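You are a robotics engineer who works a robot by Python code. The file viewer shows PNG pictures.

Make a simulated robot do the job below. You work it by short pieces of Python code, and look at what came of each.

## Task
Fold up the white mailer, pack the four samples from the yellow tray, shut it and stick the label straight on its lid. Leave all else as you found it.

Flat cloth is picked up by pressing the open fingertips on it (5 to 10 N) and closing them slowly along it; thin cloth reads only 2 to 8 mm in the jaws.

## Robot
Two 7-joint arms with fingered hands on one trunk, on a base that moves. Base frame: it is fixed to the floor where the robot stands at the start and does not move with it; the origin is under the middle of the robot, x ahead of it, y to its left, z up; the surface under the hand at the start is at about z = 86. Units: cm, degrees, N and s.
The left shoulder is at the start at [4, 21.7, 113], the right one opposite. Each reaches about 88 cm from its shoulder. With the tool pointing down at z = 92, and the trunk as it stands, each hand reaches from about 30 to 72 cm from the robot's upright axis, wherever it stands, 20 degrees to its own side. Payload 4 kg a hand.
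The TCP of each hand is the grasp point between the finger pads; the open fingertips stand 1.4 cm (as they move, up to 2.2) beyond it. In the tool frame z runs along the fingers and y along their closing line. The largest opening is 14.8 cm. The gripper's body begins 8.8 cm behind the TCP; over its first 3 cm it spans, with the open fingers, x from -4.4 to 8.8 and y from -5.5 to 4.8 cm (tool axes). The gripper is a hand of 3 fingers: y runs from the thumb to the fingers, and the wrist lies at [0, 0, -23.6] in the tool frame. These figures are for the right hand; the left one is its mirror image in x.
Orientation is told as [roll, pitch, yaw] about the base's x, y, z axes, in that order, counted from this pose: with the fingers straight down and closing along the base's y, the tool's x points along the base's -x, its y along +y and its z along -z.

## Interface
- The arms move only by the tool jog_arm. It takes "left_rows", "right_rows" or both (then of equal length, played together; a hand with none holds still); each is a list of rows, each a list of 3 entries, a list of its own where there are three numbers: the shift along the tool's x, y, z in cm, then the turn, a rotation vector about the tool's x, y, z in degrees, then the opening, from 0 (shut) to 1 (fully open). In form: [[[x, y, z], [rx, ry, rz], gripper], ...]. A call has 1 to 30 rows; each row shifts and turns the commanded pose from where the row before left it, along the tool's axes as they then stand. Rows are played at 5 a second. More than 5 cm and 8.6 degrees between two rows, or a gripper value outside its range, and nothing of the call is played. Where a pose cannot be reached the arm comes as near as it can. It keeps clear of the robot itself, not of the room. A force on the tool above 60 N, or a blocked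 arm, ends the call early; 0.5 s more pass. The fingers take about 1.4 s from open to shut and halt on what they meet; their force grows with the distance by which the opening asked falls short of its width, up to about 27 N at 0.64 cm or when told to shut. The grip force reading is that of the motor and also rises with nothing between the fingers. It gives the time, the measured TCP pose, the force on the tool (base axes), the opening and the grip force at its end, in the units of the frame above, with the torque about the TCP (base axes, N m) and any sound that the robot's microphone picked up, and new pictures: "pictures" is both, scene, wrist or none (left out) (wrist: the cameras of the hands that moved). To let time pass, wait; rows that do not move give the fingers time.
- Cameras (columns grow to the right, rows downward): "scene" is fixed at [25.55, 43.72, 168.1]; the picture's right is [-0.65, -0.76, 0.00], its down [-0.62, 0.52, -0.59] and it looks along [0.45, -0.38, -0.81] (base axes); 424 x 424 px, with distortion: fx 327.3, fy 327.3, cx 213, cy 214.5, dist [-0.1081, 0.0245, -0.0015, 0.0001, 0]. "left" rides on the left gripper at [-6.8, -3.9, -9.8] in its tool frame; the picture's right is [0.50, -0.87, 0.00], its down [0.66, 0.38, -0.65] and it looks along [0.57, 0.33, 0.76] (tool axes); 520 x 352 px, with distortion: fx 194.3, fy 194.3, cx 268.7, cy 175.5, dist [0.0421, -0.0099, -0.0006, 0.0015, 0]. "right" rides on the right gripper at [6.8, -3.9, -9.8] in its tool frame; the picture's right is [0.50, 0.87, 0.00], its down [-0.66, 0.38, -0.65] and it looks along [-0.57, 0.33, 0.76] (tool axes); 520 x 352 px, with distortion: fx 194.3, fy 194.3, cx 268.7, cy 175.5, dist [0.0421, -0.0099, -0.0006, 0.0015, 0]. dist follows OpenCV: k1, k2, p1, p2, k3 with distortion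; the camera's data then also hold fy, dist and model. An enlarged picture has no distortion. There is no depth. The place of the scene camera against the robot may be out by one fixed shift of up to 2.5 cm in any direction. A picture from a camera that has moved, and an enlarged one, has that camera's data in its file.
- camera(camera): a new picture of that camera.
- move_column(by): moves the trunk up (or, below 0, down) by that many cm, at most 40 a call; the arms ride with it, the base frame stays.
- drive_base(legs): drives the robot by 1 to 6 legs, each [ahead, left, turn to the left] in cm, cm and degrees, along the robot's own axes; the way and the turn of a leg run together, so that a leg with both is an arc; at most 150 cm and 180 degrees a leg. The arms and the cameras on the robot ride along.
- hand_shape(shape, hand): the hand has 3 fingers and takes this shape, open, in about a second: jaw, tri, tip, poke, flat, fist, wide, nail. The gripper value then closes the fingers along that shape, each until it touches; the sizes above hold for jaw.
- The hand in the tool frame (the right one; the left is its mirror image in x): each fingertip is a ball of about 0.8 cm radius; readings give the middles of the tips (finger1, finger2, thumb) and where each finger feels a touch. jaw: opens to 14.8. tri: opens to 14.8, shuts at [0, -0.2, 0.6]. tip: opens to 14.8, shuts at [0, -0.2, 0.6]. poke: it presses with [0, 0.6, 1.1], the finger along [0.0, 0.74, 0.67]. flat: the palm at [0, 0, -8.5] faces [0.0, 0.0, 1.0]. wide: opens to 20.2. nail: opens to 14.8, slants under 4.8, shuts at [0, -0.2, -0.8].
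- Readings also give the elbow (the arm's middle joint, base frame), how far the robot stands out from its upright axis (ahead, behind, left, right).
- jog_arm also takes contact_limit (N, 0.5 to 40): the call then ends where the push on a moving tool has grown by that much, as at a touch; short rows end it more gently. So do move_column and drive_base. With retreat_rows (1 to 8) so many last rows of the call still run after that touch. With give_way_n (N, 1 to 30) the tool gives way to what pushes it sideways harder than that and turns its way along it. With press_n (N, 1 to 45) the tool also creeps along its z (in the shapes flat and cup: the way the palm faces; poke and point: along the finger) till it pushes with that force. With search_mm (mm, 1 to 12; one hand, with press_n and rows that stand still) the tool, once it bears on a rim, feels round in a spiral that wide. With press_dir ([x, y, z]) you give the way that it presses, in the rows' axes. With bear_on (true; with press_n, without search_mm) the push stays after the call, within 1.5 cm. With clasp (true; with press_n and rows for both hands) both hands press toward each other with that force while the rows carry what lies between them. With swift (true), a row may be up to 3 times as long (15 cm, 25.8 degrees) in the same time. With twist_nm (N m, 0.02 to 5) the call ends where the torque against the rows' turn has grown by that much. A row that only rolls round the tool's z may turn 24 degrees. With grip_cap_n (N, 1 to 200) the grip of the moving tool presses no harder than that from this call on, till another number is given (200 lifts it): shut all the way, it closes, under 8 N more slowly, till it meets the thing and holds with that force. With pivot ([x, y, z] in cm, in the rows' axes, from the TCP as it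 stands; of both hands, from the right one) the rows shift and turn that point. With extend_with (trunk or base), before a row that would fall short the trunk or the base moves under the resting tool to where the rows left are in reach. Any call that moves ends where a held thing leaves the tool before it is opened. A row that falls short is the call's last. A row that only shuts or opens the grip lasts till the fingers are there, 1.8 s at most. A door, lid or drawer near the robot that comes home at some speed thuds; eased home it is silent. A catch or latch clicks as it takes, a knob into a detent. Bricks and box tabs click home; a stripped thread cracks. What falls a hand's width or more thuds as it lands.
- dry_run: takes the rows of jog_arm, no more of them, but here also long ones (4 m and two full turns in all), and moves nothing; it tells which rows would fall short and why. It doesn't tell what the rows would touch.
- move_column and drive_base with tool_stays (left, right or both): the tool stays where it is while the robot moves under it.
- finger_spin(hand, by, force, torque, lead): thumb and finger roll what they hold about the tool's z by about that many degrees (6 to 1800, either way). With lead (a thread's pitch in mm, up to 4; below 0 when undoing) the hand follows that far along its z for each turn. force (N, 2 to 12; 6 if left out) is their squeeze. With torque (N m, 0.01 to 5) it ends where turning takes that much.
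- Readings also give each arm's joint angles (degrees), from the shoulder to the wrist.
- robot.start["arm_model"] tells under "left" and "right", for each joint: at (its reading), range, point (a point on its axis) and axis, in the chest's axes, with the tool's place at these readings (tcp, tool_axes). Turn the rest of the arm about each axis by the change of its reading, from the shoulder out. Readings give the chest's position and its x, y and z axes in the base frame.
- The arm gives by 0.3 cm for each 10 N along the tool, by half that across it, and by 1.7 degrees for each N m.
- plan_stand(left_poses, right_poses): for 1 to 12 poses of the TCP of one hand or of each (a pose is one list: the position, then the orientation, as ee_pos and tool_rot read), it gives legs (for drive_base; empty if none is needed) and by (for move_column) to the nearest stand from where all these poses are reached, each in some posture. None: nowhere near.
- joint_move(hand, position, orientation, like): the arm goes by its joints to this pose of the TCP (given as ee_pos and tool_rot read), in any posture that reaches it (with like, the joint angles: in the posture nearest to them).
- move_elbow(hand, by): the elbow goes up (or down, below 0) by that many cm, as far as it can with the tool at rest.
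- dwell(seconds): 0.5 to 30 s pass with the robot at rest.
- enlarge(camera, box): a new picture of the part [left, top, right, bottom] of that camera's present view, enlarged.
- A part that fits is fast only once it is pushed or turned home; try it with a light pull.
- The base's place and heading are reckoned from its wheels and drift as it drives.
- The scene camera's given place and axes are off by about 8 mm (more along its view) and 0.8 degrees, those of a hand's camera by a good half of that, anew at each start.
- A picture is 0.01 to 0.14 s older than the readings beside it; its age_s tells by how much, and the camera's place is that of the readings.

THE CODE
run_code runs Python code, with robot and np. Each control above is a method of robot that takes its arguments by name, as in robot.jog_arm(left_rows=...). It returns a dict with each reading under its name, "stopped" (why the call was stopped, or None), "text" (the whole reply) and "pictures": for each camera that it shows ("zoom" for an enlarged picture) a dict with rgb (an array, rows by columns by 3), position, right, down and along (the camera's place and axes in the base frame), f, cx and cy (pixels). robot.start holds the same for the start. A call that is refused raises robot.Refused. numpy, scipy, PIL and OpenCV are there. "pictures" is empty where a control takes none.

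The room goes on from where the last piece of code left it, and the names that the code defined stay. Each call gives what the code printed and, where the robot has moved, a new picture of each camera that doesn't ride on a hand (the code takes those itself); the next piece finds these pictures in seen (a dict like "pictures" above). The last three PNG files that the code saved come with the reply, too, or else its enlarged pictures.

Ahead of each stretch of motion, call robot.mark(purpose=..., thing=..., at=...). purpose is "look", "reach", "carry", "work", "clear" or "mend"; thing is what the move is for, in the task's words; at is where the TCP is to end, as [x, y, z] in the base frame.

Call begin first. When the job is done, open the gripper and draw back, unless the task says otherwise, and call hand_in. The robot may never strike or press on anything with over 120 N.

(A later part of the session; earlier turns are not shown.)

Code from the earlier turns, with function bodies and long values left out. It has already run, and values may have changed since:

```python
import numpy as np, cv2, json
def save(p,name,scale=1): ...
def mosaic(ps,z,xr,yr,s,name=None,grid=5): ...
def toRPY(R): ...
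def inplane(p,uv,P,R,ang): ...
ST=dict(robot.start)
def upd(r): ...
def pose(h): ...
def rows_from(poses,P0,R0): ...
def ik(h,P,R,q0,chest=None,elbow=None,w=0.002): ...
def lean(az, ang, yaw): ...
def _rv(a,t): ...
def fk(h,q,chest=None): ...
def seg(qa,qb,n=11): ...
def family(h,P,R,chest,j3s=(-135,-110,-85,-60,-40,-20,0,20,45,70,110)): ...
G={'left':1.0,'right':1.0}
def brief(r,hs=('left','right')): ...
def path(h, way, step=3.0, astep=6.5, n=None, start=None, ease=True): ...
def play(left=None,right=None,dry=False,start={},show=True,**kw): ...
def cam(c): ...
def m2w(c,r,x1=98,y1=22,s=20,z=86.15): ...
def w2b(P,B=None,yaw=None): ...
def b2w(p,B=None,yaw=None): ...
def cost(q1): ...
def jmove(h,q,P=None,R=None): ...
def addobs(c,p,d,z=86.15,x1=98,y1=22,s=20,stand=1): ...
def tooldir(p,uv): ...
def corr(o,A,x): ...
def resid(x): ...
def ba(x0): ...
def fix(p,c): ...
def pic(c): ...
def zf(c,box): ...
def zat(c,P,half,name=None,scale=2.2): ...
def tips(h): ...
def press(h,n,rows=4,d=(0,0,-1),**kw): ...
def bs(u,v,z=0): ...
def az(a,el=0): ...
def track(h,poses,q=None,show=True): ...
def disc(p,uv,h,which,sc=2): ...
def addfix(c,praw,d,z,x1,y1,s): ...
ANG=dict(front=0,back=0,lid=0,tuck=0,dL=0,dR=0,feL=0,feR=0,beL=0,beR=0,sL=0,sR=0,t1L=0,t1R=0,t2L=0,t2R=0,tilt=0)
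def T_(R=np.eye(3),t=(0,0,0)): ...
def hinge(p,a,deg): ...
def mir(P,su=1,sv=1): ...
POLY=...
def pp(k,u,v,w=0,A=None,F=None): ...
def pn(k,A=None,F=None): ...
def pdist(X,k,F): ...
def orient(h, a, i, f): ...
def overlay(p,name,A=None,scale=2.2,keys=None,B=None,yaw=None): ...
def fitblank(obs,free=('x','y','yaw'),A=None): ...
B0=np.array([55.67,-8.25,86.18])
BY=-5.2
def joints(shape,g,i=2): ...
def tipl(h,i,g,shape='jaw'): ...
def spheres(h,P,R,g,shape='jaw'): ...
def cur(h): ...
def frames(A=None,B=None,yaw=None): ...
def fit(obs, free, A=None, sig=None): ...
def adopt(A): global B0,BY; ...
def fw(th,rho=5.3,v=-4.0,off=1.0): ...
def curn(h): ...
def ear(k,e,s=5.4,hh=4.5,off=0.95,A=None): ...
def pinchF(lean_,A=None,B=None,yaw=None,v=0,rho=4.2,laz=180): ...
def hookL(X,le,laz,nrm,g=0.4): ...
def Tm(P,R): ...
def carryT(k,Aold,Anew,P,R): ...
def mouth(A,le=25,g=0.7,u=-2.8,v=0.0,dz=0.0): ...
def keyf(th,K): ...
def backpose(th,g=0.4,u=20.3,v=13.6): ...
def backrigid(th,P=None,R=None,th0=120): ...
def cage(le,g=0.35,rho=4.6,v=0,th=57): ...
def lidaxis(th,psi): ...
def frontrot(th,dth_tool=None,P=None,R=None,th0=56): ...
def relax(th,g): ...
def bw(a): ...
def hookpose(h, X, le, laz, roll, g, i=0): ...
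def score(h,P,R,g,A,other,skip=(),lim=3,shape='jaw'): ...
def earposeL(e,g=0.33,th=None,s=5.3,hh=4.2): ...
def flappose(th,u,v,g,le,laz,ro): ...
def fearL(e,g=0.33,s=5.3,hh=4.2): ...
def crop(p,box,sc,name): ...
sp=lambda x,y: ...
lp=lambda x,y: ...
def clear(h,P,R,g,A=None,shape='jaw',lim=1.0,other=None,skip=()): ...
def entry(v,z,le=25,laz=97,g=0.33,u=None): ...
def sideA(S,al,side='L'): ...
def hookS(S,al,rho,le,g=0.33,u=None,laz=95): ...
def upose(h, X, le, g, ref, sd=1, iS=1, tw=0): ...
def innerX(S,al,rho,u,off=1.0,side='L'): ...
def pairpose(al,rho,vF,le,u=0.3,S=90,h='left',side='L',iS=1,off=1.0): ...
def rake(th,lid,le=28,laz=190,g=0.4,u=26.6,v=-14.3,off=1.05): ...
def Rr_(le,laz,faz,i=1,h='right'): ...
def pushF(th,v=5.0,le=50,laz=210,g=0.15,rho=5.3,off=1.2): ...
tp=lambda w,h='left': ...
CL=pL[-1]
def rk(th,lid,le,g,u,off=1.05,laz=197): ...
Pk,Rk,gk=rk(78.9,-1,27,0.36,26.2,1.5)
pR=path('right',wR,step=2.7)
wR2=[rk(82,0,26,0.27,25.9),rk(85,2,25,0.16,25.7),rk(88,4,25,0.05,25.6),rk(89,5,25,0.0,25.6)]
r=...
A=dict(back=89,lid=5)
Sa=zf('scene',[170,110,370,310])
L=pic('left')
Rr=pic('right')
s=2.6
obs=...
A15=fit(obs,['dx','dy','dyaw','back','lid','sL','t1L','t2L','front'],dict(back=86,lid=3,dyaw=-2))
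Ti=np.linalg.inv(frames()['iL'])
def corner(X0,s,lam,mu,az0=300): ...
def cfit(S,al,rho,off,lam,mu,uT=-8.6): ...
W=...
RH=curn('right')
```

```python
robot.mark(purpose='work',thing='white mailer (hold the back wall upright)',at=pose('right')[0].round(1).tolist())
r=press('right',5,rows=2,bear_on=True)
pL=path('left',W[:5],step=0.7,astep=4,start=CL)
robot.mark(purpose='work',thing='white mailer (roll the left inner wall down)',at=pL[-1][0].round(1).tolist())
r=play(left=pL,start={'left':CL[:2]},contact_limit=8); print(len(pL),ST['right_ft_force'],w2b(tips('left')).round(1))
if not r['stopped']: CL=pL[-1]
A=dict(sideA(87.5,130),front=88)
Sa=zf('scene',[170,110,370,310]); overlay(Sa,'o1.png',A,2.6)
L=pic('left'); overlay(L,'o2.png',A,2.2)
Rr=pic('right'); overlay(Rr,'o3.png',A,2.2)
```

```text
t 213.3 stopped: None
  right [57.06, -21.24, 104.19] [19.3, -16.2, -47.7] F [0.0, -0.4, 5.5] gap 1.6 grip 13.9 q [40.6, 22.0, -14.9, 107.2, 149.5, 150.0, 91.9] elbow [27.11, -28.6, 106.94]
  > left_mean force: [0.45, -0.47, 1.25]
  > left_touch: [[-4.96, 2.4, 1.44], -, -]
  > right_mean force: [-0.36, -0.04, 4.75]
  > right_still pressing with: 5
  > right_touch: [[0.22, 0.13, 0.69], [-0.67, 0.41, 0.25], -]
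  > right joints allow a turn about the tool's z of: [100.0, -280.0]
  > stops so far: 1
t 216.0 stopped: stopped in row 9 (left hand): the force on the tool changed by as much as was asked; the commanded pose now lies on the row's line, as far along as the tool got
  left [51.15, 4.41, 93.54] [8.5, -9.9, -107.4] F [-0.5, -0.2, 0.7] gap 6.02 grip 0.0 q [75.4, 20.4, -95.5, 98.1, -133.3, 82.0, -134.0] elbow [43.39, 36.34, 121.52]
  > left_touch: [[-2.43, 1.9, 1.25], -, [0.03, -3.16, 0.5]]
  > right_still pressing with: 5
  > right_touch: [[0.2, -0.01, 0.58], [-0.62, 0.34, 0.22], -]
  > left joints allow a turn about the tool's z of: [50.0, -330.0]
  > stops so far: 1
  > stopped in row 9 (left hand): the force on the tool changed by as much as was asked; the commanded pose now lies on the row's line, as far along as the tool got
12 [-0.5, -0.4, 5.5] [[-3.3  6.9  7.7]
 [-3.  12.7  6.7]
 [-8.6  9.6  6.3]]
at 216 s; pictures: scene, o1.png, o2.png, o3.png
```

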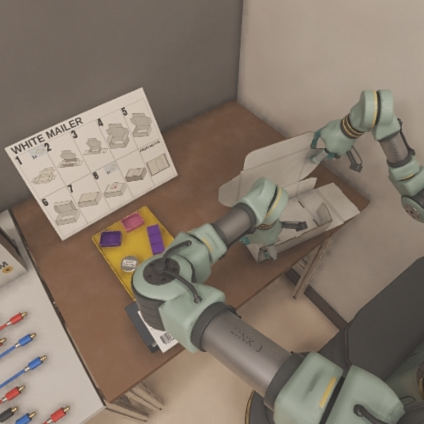

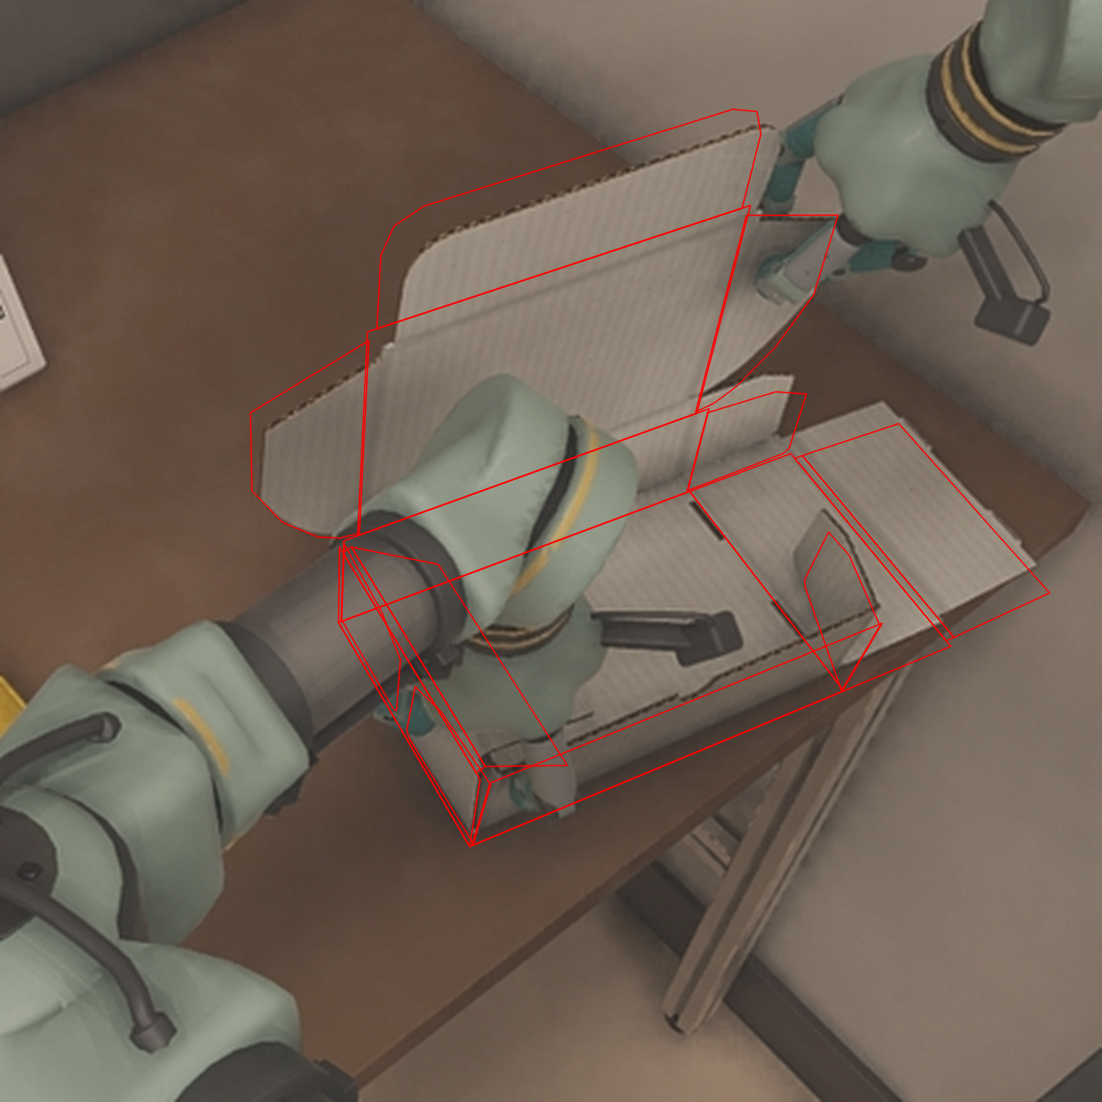

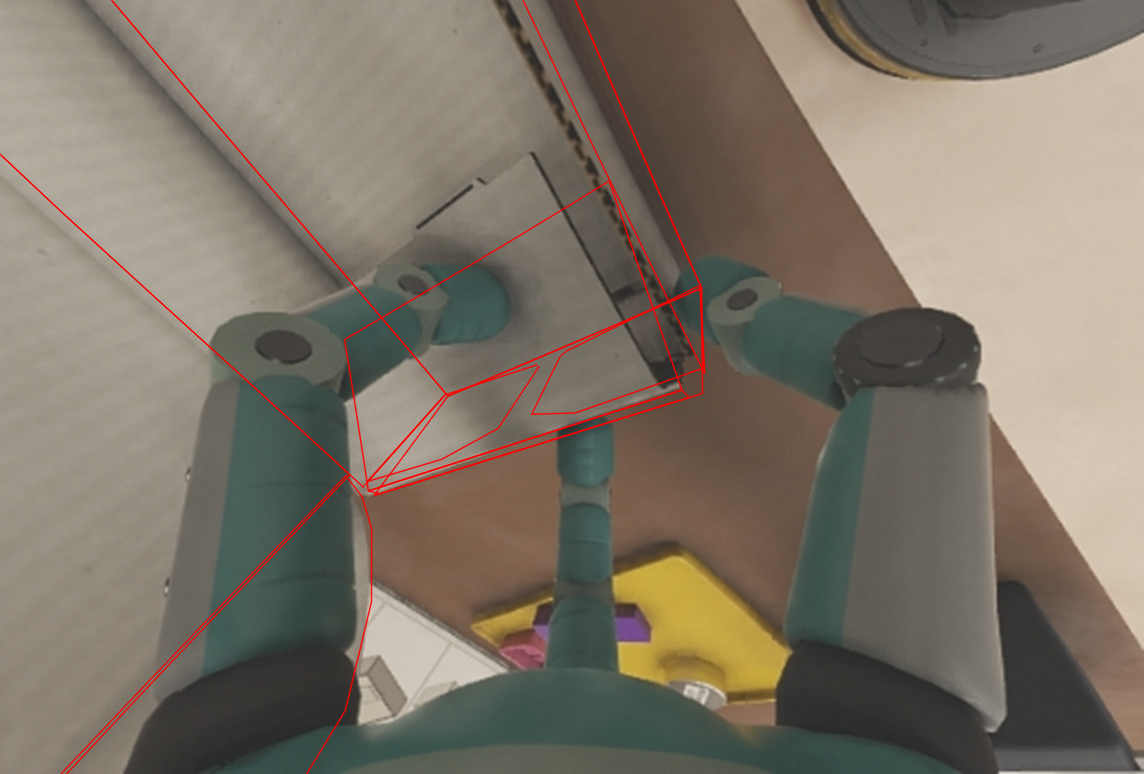

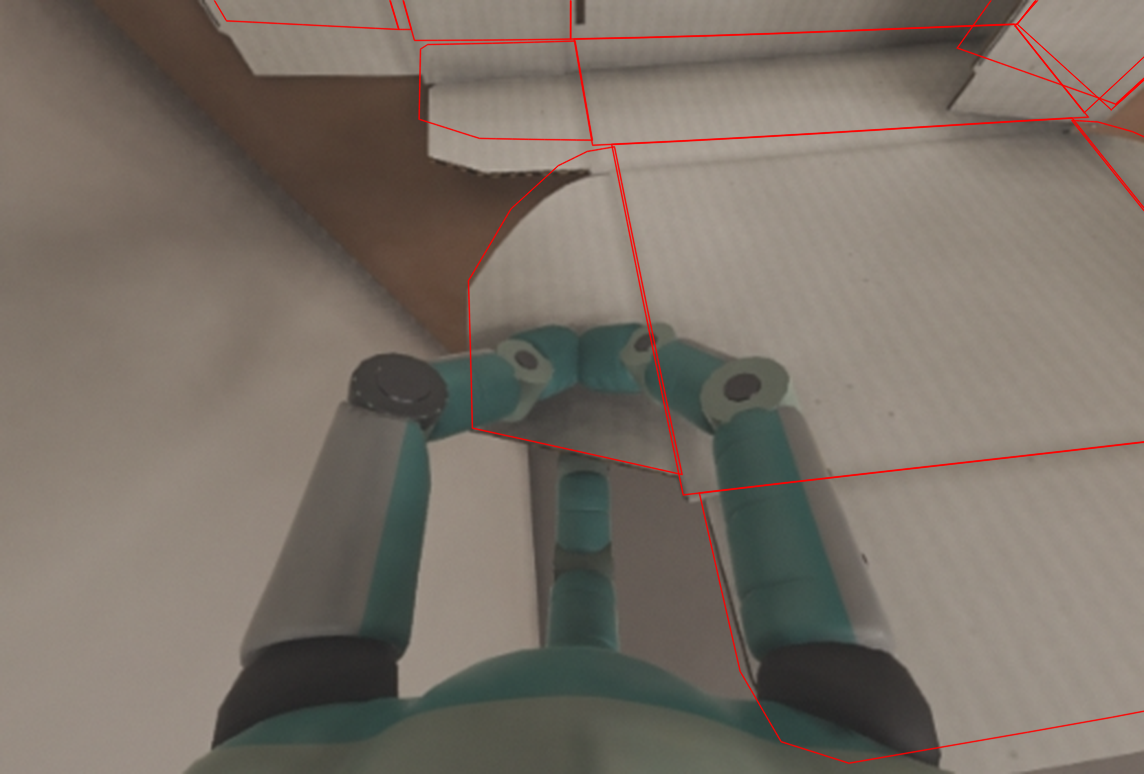

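```python
s=2.6; e=((-14.8,-11.67),(-14.8,11.67))
obs=[(Sa,s,'base',(4.06,-11.25),(706,521)),(Sa,s,'iR',(7.1,-26.65),(884,402)),(Sa,s,'iR',(-7.1,-26.65),(1036,566)),(Sa,s,'beR',(13.03,-18.82),(795,377)),(Sa,s,'dR',(27.02,-16.95),(838,218)),(Sa,s,'dL',(27.02,16.95),(265,431)),(Sa,s,'lid',(29.8,10.85),(382,347)),
(L,2.2,'iL',(-7.1,26.65),(535,152)),(L,2.2,'front',(-14.8,11.67),(688,354)),(L,2.2,'sL',(-7.8,19.1),(680,386)),(Sa,s,'front',(-14.8,-11.67),(877,605)),(L,2.2,'front',e,(520,35)),
(Rr,2.2,'iR',(7.1,-26.65),(255,74)),(Rr,2.2,'beR',(13.03,-18.82),(430,157)),(Rr,2.2,'dR',(27.02,-16.95),(471,430)),(Rr,2.2,'iL',(7.1,26.65),(949,108)),(Rr,2.2,'lid',(29.8,-10.85),(688,501))]
A16=fit(obs,['dx','dy','dyaw','back','lid','sL','t1L','t2L','front'],dict(back=86,lid=6,dx=1,sL=88,t1L=45,t2L=60,front=86))
z2=zf('left',[255,115,345,195]); save(z2,'o1.png',2.2); overlay(z2,'o2.png',dict(A16,feL=90),2.2,keys=['front','feL','sL','iL','tL'])
z3=zf('right',[410,0,520,75]); save(z3,'o3.png',2.2)
print(w2b(tips('left'),B0+[A16['dx'],A16['dy'],0],BY+A16['dyaw']).round(2),ST['left_fingertips'])
```

```text
{'dx': (0.79, 0.0), 'dy': (-0.6, 0.0), 'dyaw': (2.07, 0.1), 'back': (88.12, 1.0), 'lid': (5.13, 1.5), 'sL': (86.02, 0.9), 't1L': (51.88, 16.8), 't2L': (53.53, 17.1), 'front': (85.04, 0.6)} max err 0.29
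[[-3.97  7.4   7.66]
 [-3.48 13.14  6.73]
 [-9.13 10.31  6.34]] [[-2.81, 1.56, 0.42], [3.03, 1.72, 0.37], [-0.02, -3.83, 0.48]]
at 216 s; pictures: o1.png, o2.png, o3.png
```

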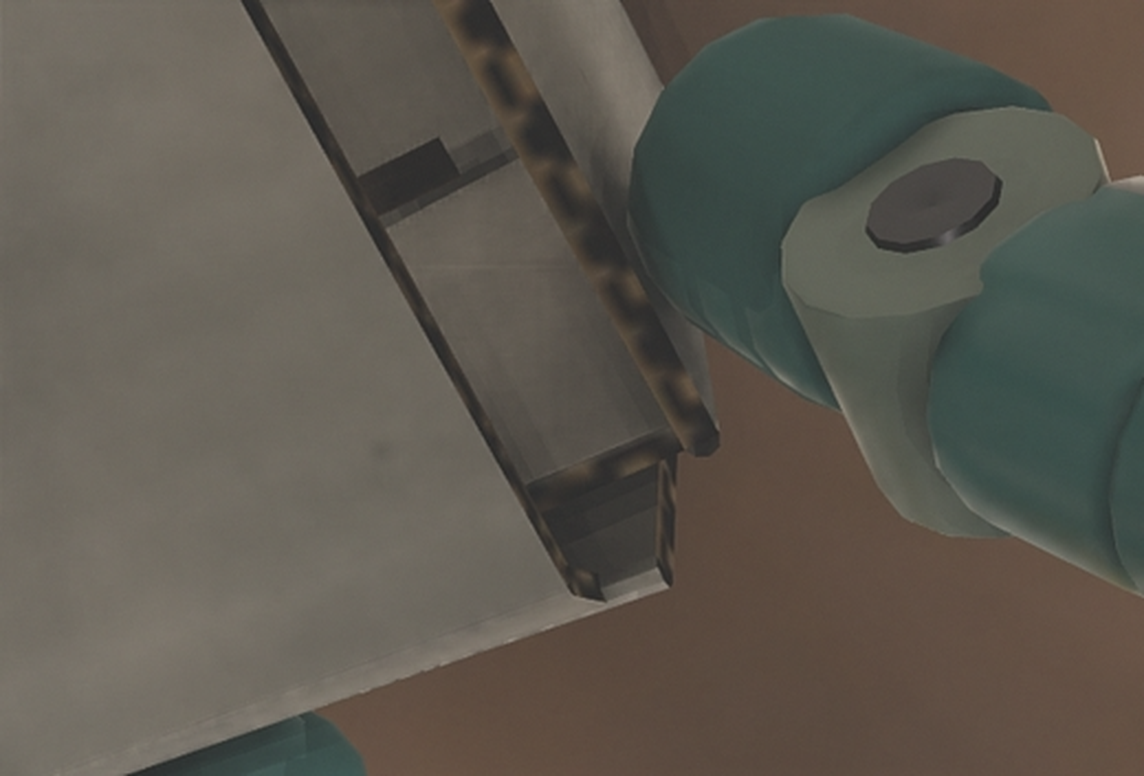

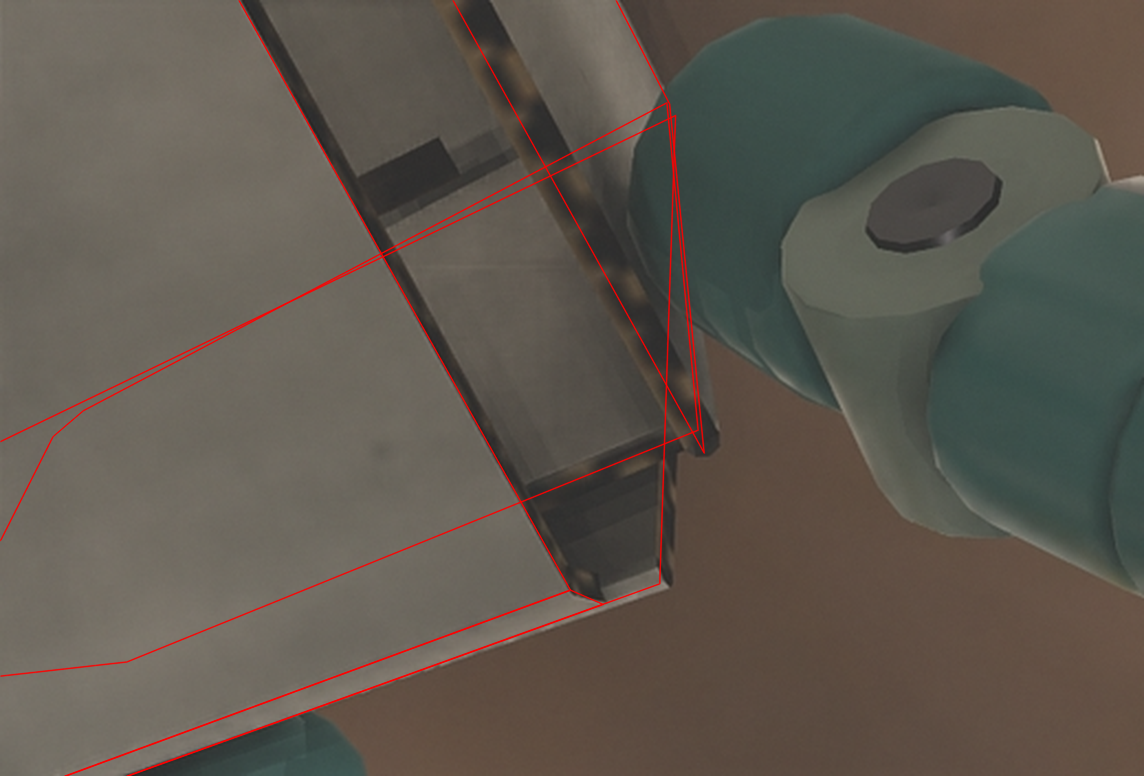

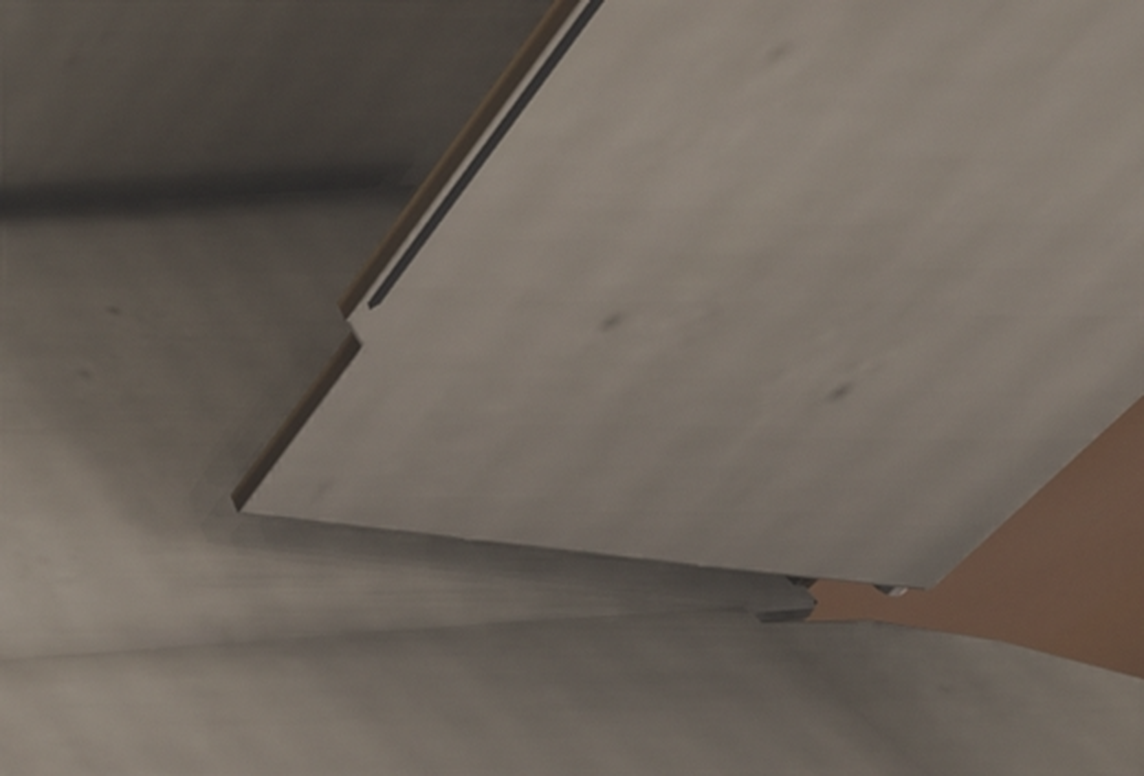

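```python
adopt(A16); ANG.update(feL=90,beL=90)
def cfit(S,al,rho,off,lam,mu,uT=-8.75,ex=0.25):
    X=w2b(innerX(S,al,rho,0,off)); s=6.0
    for _ in range(6):
        w=corner([X[0],X[1],X[2]],s,lam,mu); t=w2b(np.array([w[0]+w[1]@tipl('left',i,w[2]) for i in range(3)]))
        s+=(12.58+ex+t[1][2]/np.tan(np.radians(S)))-t[1][1]; X[0]+=uT-t[2][0]
    return corner(X,s,lam,mu)
W=[cfit(86,113,4.7,1.15,8,7,-8.95),cfit(87,124,4.65,1.1,7,4),cfit(87.5,136,4.6,1.03,7,2)]
for w in W: print(tp(w),round(w[2],2))
G['left']=0.41
pL=path('left',W,step=0.55,astep=3)
robot.mark(purpose='work',thing='white mailer (roll the left inner wall down)',at=pL[-1][0].round(1).tolist())
r=play(left=pL,contact_limit=14); print(len(pL),ST['right_ft_force'],w2b(tips('left')).round(1))
if not r['stopped']: CL=pL[-1]
A=dict(sideA(87.5,136),front=88)
Sa=zf('scene',[170,110,370,310]); overlay(Sa,'o1.png',A,2.6)
L=pic('left'); overlay(L,'o2.png',A,2.2)
z2=zf('left',[255,115,345,215]); save(z2,'o3.png',2.2)
```

```text
B0 [53.9  -6.88 86.18] yaw -14.0
[[-3.6, 7.0, 7.1], [-3.5, 13.3, 6.3], [-8.9, 10.1, 6.0]] 0.39
[[-3.6, 7.1, 6.1], [-3.5, 13.1, 5.6], [-8.7, 10.1, 5.2]] 0.36
[[-4.0, 7.5, 5.1], [-4.0, 13.0, 4.9], [-8.8, 10.3, 4.4]] 0.33
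t 218.0 stopped: None
  left [50.84, 4.38, 91.51] [6.9, -1.5, -104.3] F [-0.3, 0.5, 1.4] gap 4.83 grip 4.9 q [77.1, 14.2, -100.8, 93.6, -135.9, 87.8, -130.6] elbow [43.58, 32.52, 122.52]
  > left_touch: [[-1.9, 1.62, 1.42], [1.77, 1.33, 0.38], [0.11, -2.52, 0.49]]
  > right_still pressing with: 5
  > right_touch: [[0.24, 0.03, 0.57], [-0.53, 0.37, 0.23], -]
  > left joints allow a turn about the tool's z of: [50.0, -320.0]
  > stops so far: 1
7 [-0.5, -1.5, 5.8] [[-4.4  7.9  5. ]
 [-4.3 12.7  4.9]
 [-8.7 10.2  4.5]]
at 218 s; pictures: scene, o1.png, o2.png, o3.png
```

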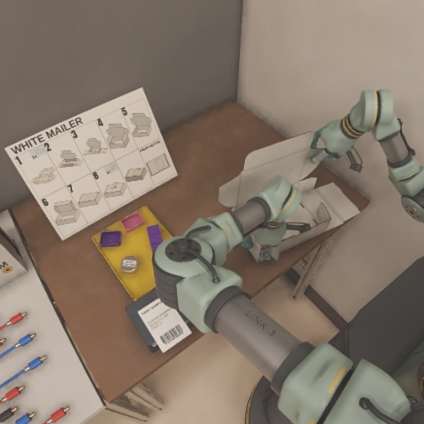

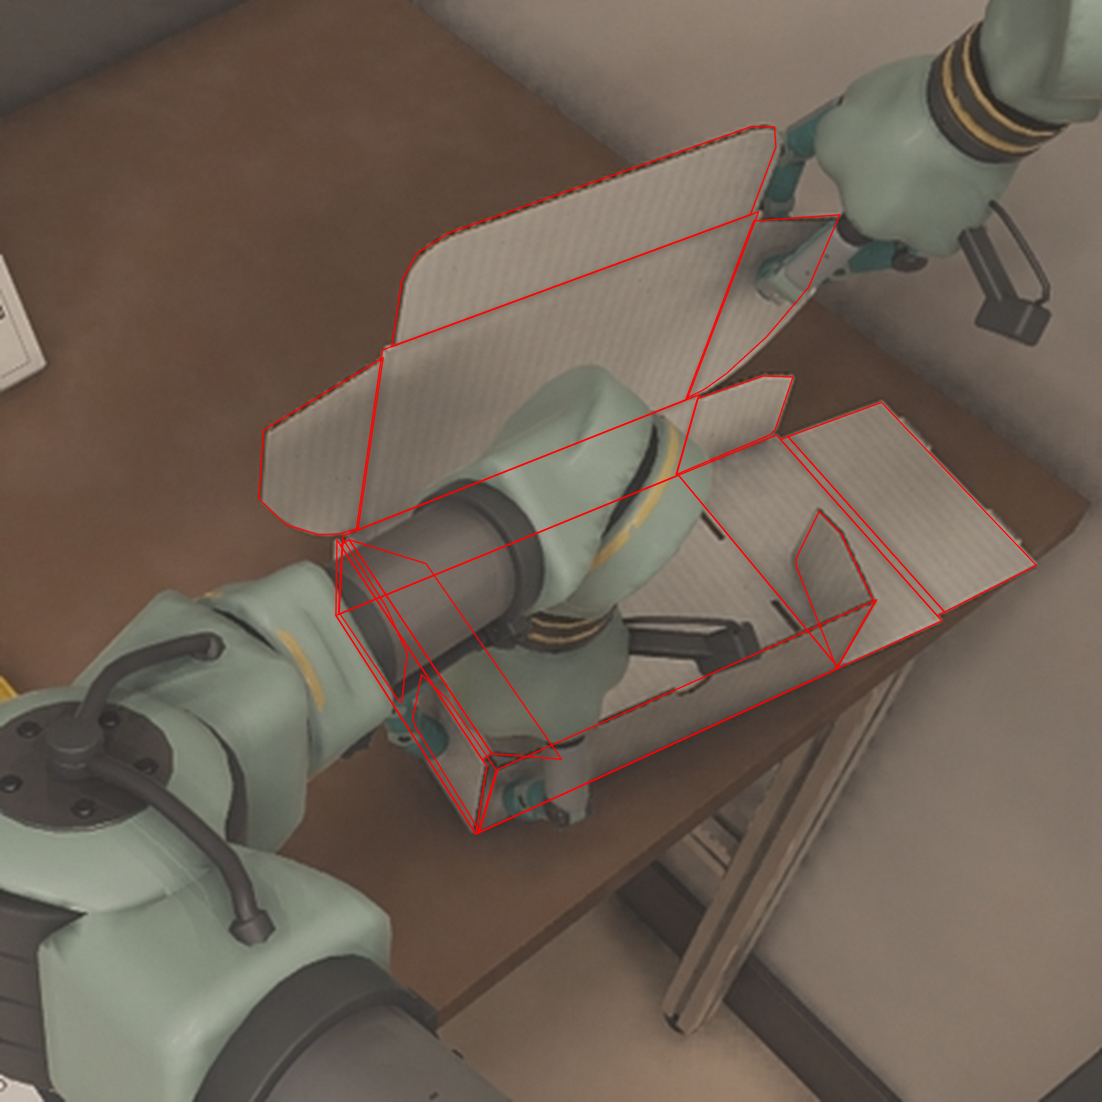

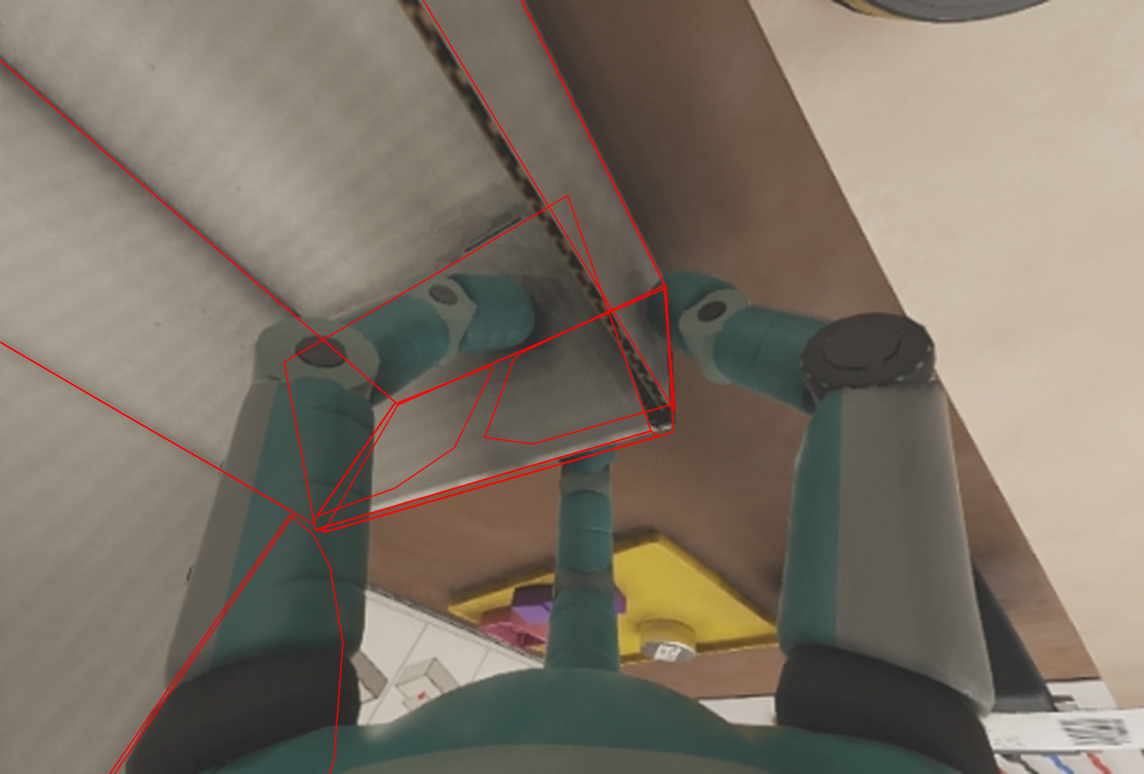

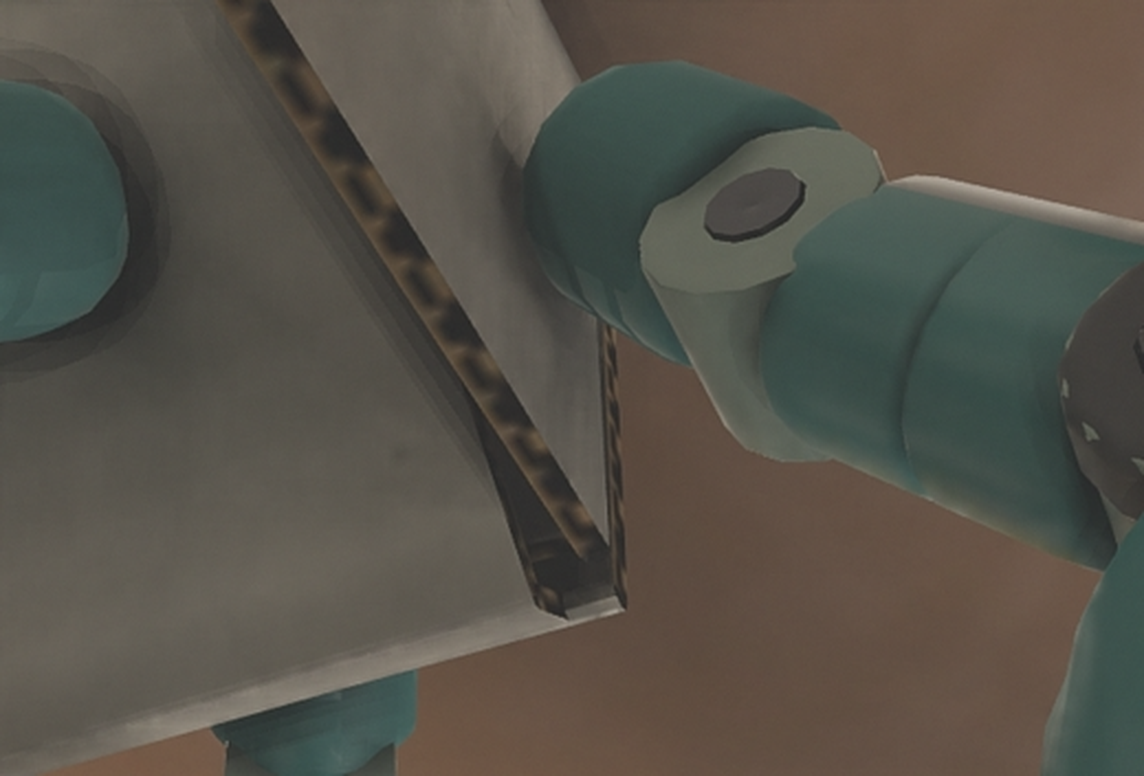

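```python
import inspect
ANG.update(front=89,**sideA(88,136))
ps=zf('scene',[170,110,370,310]); overlay(ps,'a.png',scale=2.2 if ps['rgb'].shape[0]<500 else 1.2)
pl=pic('left'); overlay(pl,'b.png',scale=2.2)
pr=pic('right'); overlay(pr,'c.png',scale=2.2)
print(ps['rgb'].shape, tp((*pose('left'),G['left'])), tp(CL), G)
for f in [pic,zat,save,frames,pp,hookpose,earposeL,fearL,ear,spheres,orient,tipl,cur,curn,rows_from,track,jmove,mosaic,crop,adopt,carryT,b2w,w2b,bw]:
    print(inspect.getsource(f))
print(POLY)
```

```text
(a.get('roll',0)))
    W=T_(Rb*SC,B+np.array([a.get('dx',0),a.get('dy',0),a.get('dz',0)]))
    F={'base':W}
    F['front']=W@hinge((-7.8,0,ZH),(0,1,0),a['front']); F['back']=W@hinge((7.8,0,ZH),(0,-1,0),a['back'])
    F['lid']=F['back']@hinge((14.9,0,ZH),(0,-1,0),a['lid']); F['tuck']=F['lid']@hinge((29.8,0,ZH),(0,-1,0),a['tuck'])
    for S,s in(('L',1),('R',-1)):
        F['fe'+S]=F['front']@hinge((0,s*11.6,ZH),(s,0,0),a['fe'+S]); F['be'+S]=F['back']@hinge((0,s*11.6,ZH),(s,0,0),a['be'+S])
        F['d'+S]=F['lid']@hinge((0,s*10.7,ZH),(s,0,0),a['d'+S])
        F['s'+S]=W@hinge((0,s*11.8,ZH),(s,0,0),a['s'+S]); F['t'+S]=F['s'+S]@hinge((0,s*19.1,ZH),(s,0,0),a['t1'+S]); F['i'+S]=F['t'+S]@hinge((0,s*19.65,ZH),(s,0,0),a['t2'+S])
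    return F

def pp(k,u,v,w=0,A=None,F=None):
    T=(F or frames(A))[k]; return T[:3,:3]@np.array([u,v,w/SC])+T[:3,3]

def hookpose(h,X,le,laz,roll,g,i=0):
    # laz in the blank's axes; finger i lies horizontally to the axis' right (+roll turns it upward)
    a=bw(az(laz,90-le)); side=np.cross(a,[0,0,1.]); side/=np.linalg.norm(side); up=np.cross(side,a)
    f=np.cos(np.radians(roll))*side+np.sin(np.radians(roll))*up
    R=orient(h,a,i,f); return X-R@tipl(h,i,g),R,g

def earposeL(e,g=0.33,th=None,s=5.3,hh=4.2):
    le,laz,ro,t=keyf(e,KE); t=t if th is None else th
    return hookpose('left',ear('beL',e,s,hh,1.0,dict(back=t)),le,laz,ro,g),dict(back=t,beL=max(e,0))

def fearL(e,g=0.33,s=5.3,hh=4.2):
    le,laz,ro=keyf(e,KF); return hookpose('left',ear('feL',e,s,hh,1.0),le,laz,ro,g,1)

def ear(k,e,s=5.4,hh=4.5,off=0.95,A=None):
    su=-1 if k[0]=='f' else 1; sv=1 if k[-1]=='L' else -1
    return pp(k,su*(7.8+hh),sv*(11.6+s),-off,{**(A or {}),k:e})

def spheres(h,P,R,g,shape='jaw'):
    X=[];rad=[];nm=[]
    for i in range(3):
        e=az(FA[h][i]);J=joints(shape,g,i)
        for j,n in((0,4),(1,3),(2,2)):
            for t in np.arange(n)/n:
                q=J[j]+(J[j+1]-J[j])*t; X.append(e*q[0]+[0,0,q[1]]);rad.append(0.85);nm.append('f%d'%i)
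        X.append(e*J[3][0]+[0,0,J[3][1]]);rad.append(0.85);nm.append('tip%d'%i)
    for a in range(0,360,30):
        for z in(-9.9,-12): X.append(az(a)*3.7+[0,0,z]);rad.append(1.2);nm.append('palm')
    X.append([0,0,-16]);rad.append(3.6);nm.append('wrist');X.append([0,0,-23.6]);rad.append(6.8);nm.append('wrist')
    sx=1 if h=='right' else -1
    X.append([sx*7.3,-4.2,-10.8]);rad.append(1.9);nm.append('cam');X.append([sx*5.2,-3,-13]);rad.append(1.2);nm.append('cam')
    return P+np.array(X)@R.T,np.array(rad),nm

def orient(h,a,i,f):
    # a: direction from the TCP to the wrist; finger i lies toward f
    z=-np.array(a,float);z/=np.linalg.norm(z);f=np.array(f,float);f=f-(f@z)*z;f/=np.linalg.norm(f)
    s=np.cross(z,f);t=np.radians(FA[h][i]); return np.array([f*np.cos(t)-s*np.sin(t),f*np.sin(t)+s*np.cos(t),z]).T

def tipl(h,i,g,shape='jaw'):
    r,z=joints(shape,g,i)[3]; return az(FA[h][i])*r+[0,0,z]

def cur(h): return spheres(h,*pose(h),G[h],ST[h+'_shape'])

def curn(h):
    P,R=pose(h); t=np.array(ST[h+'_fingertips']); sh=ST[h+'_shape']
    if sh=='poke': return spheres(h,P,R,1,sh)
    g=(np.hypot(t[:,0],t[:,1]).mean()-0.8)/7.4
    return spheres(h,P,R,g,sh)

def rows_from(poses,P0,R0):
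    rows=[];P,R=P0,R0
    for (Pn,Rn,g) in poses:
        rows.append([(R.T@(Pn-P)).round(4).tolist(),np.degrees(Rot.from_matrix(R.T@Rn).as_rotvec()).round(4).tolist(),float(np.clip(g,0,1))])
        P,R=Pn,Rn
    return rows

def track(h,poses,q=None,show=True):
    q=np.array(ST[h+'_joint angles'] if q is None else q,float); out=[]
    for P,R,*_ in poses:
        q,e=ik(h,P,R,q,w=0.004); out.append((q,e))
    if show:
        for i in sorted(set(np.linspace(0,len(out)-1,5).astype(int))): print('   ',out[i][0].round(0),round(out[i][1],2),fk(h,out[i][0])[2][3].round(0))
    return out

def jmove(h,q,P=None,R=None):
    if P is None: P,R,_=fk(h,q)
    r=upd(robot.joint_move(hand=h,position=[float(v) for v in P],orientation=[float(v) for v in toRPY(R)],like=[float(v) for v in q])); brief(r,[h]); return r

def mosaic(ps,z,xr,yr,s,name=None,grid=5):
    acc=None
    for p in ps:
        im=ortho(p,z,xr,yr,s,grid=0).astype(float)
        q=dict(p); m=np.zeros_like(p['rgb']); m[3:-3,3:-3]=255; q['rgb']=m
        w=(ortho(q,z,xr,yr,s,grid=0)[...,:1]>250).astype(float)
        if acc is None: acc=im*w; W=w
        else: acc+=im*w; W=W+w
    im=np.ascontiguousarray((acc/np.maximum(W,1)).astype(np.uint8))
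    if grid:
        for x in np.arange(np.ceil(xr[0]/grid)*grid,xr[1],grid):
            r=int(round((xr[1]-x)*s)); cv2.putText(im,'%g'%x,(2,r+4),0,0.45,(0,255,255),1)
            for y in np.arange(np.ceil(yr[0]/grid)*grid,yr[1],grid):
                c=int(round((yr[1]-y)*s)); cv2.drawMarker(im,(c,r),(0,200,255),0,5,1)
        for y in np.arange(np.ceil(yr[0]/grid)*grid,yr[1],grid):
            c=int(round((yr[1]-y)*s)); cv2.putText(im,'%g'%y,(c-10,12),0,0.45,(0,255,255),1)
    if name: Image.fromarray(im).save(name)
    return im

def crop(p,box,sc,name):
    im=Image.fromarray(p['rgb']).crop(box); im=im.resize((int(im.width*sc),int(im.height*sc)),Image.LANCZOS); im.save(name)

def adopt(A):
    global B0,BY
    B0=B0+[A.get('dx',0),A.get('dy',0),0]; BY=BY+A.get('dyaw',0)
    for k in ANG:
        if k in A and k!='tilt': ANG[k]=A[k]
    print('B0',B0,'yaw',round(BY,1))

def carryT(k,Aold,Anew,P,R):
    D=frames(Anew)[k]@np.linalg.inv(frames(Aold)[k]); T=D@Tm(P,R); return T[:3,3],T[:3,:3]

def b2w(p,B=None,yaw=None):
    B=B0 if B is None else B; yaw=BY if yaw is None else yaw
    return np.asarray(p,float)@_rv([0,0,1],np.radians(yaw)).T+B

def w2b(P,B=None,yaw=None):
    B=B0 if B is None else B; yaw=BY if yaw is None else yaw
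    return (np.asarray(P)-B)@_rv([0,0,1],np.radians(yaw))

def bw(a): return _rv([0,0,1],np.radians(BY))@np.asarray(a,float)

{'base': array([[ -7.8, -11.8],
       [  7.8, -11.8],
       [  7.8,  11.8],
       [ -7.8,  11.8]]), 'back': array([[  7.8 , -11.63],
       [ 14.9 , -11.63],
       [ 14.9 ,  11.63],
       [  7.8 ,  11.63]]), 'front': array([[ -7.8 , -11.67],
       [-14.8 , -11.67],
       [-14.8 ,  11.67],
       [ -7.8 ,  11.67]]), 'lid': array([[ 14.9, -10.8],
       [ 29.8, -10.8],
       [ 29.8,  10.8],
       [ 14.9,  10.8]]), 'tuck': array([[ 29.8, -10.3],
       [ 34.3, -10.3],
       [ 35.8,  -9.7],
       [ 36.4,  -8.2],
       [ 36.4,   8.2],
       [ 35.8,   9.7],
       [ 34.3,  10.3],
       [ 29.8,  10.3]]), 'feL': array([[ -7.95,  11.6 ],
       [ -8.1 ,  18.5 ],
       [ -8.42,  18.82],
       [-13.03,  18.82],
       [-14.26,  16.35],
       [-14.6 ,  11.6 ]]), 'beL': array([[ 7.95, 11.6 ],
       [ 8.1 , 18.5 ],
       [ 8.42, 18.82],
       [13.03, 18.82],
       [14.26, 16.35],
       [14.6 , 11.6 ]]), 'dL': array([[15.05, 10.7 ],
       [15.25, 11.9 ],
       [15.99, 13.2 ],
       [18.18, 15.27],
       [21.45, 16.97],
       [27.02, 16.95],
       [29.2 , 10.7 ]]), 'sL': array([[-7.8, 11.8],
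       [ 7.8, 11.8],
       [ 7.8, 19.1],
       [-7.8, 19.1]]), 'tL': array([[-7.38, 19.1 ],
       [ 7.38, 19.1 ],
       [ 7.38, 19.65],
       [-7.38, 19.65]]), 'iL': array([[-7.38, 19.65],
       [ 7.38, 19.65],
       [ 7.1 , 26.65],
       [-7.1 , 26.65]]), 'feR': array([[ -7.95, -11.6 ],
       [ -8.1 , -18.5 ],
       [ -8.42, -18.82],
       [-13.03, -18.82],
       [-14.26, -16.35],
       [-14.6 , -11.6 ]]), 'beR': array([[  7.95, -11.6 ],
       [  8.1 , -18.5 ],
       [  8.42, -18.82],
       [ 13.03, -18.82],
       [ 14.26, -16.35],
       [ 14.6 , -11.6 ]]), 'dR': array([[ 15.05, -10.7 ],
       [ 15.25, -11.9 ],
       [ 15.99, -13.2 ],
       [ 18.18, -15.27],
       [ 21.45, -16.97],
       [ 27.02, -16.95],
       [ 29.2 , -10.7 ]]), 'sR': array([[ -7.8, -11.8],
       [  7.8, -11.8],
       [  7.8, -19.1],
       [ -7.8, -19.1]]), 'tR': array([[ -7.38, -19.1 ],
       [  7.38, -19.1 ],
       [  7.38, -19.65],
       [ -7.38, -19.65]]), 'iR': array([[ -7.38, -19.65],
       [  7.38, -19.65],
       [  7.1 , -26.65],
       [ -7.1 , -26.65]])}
at 218 s; pictures: a.png, b.png, c.png
```

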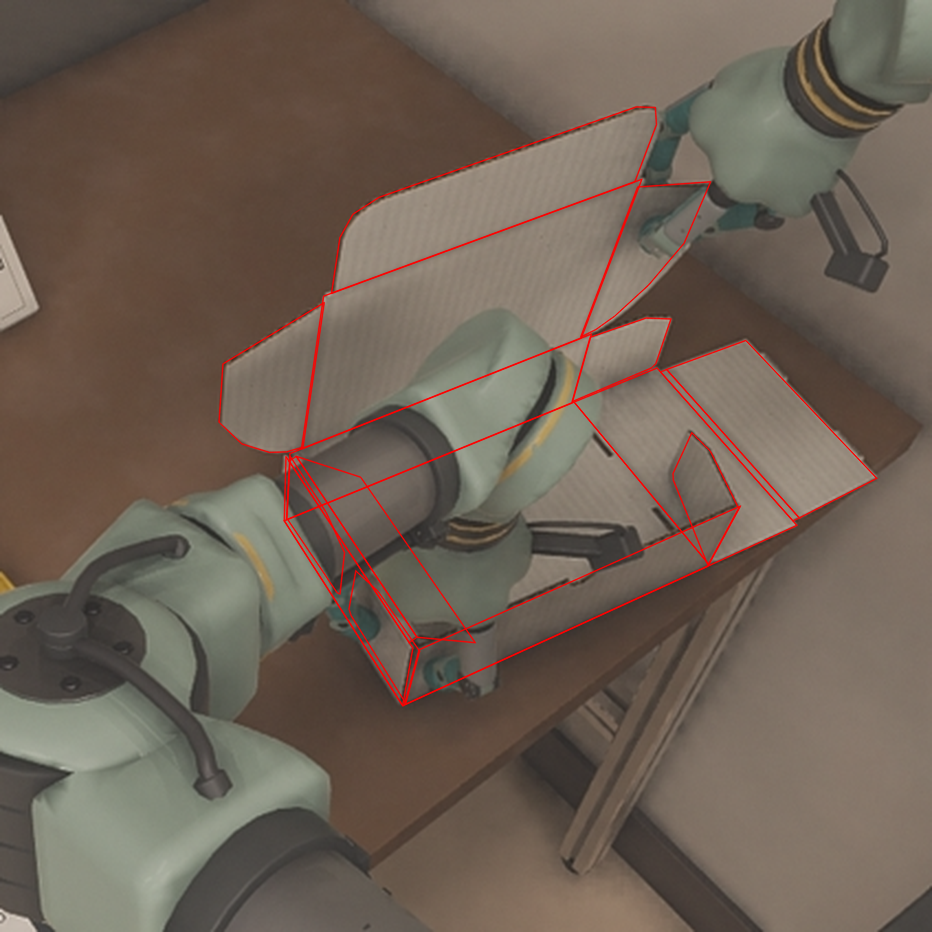

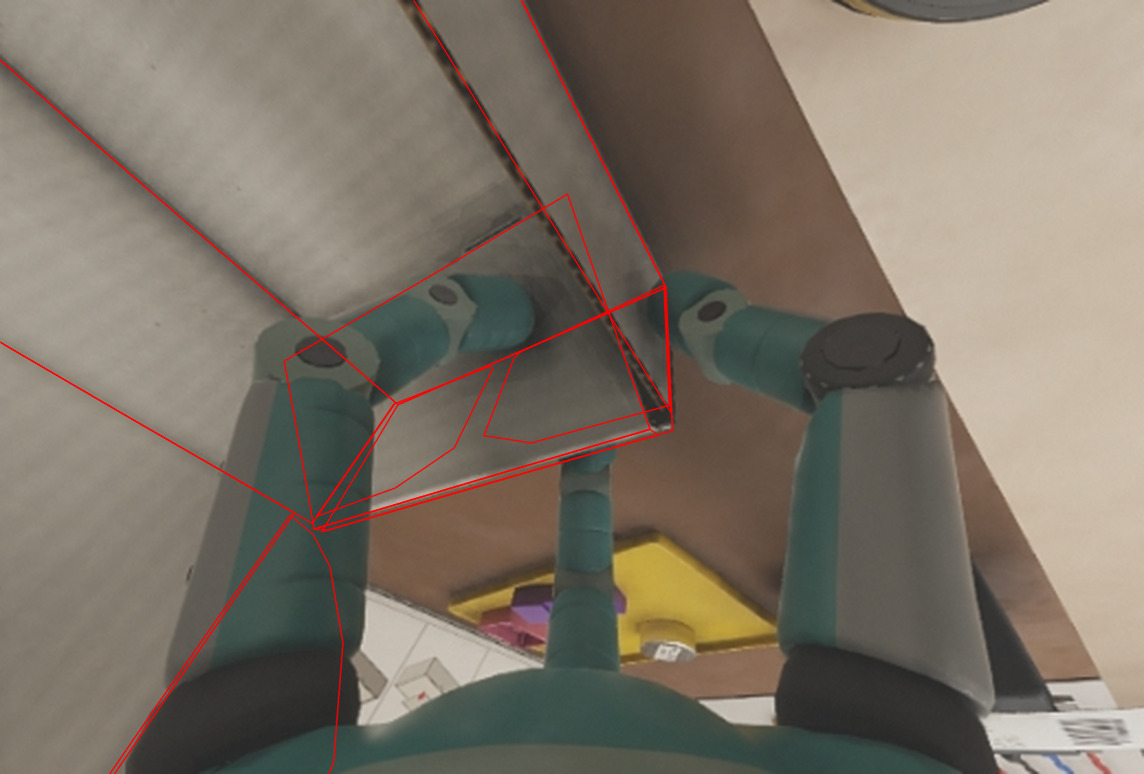

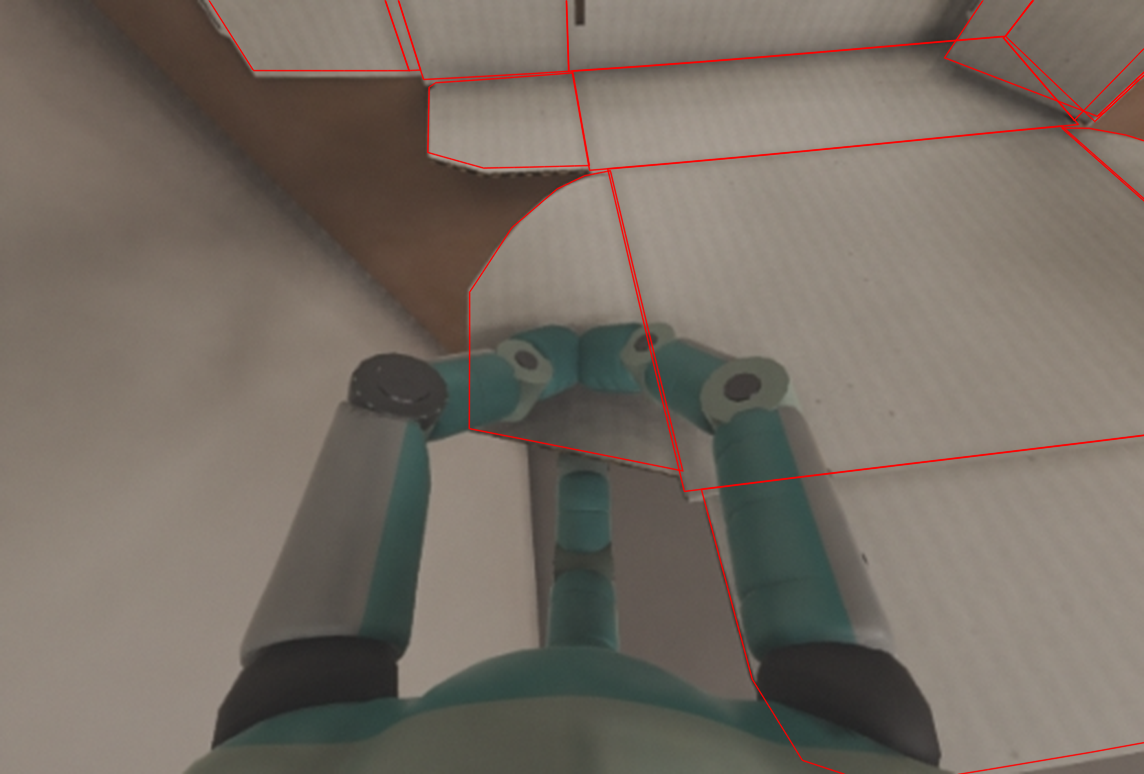

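```python
print(G, tp((*pose('left'),G['left'])), tp(CL))
W=[cfit(88.5,150,4.5,0.98,6,0),cfit(89,162,4.4,0.95,5,0),cfit(89,172,4.3,0.9,4,0)]
for w,a in zip(W,(150,162,172)): print(w[0].round(2),toRPY(w[1]).round(1),round(w[2],3),tp(w),clear('left',*w,A=sideA(89,a),lim=0.4))
pth=path('left',W,step=0.5,start=CL,n=12); play(left=pth,dry=True)
```

```text
{'left': 0.3256517913416545, 'right': 0.0} [[-4.0, 7.4, 5.0], [-4.0, 12.9, 4.9], [-8.8, 10.2, 4.3]] [[-4.0, 7.5, 5.1], [-4.0, 13.0, 4.9], [-8.8, 10.3, 4.4]]
[50.56  4.84 90.72] [   6.    0. -104.] 0.263 [[-4.7, 8.2, 4.1], [-4.7, 12.9, 4.1], [-8.8, 10.6, 3.7]] {'tip2-front': -0.1, 'tip1-feL': 0.4, 'tip1-sL': 0.1, 'tip0-iL': -0.1}
[50.2   5.3  90.19] [   5.    0. -104.] 0.199 [[-5.4, 9.0, 3.5], [-5.4, 12.9, 3.5], [-8.8, 10.9, 3.2]] {'tip2-front': -0.1, 'tip1-feL': 0.3, 'tip2-feL': 0.3, 'tip1-sL': 0.1, 'tip0-iL': -0.1}
[49.88  5.77 89.92] [   4.    0. -104.] 0.14 [[-6.0, 9.7, 3.2], [-6.0, 12.9, 3.2], [-8.8, 11.3, 3.0]] {'tip2-front': -0.1, 'tip1-feL': 0.3, 'tip2-feL': 0.1, 'tip1-sL': 0.1, 'tip2-sL': 0.3, 'tip0-iL': -0.2}
every row is in reach
left fingertips at the last pose, as now bent (base frame): [[50.6, 3.3, 89.6], [51.8, 7.8, 89.6], [47.1, 6.5, 89.3]]
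at 218 s; pictures: scene
```

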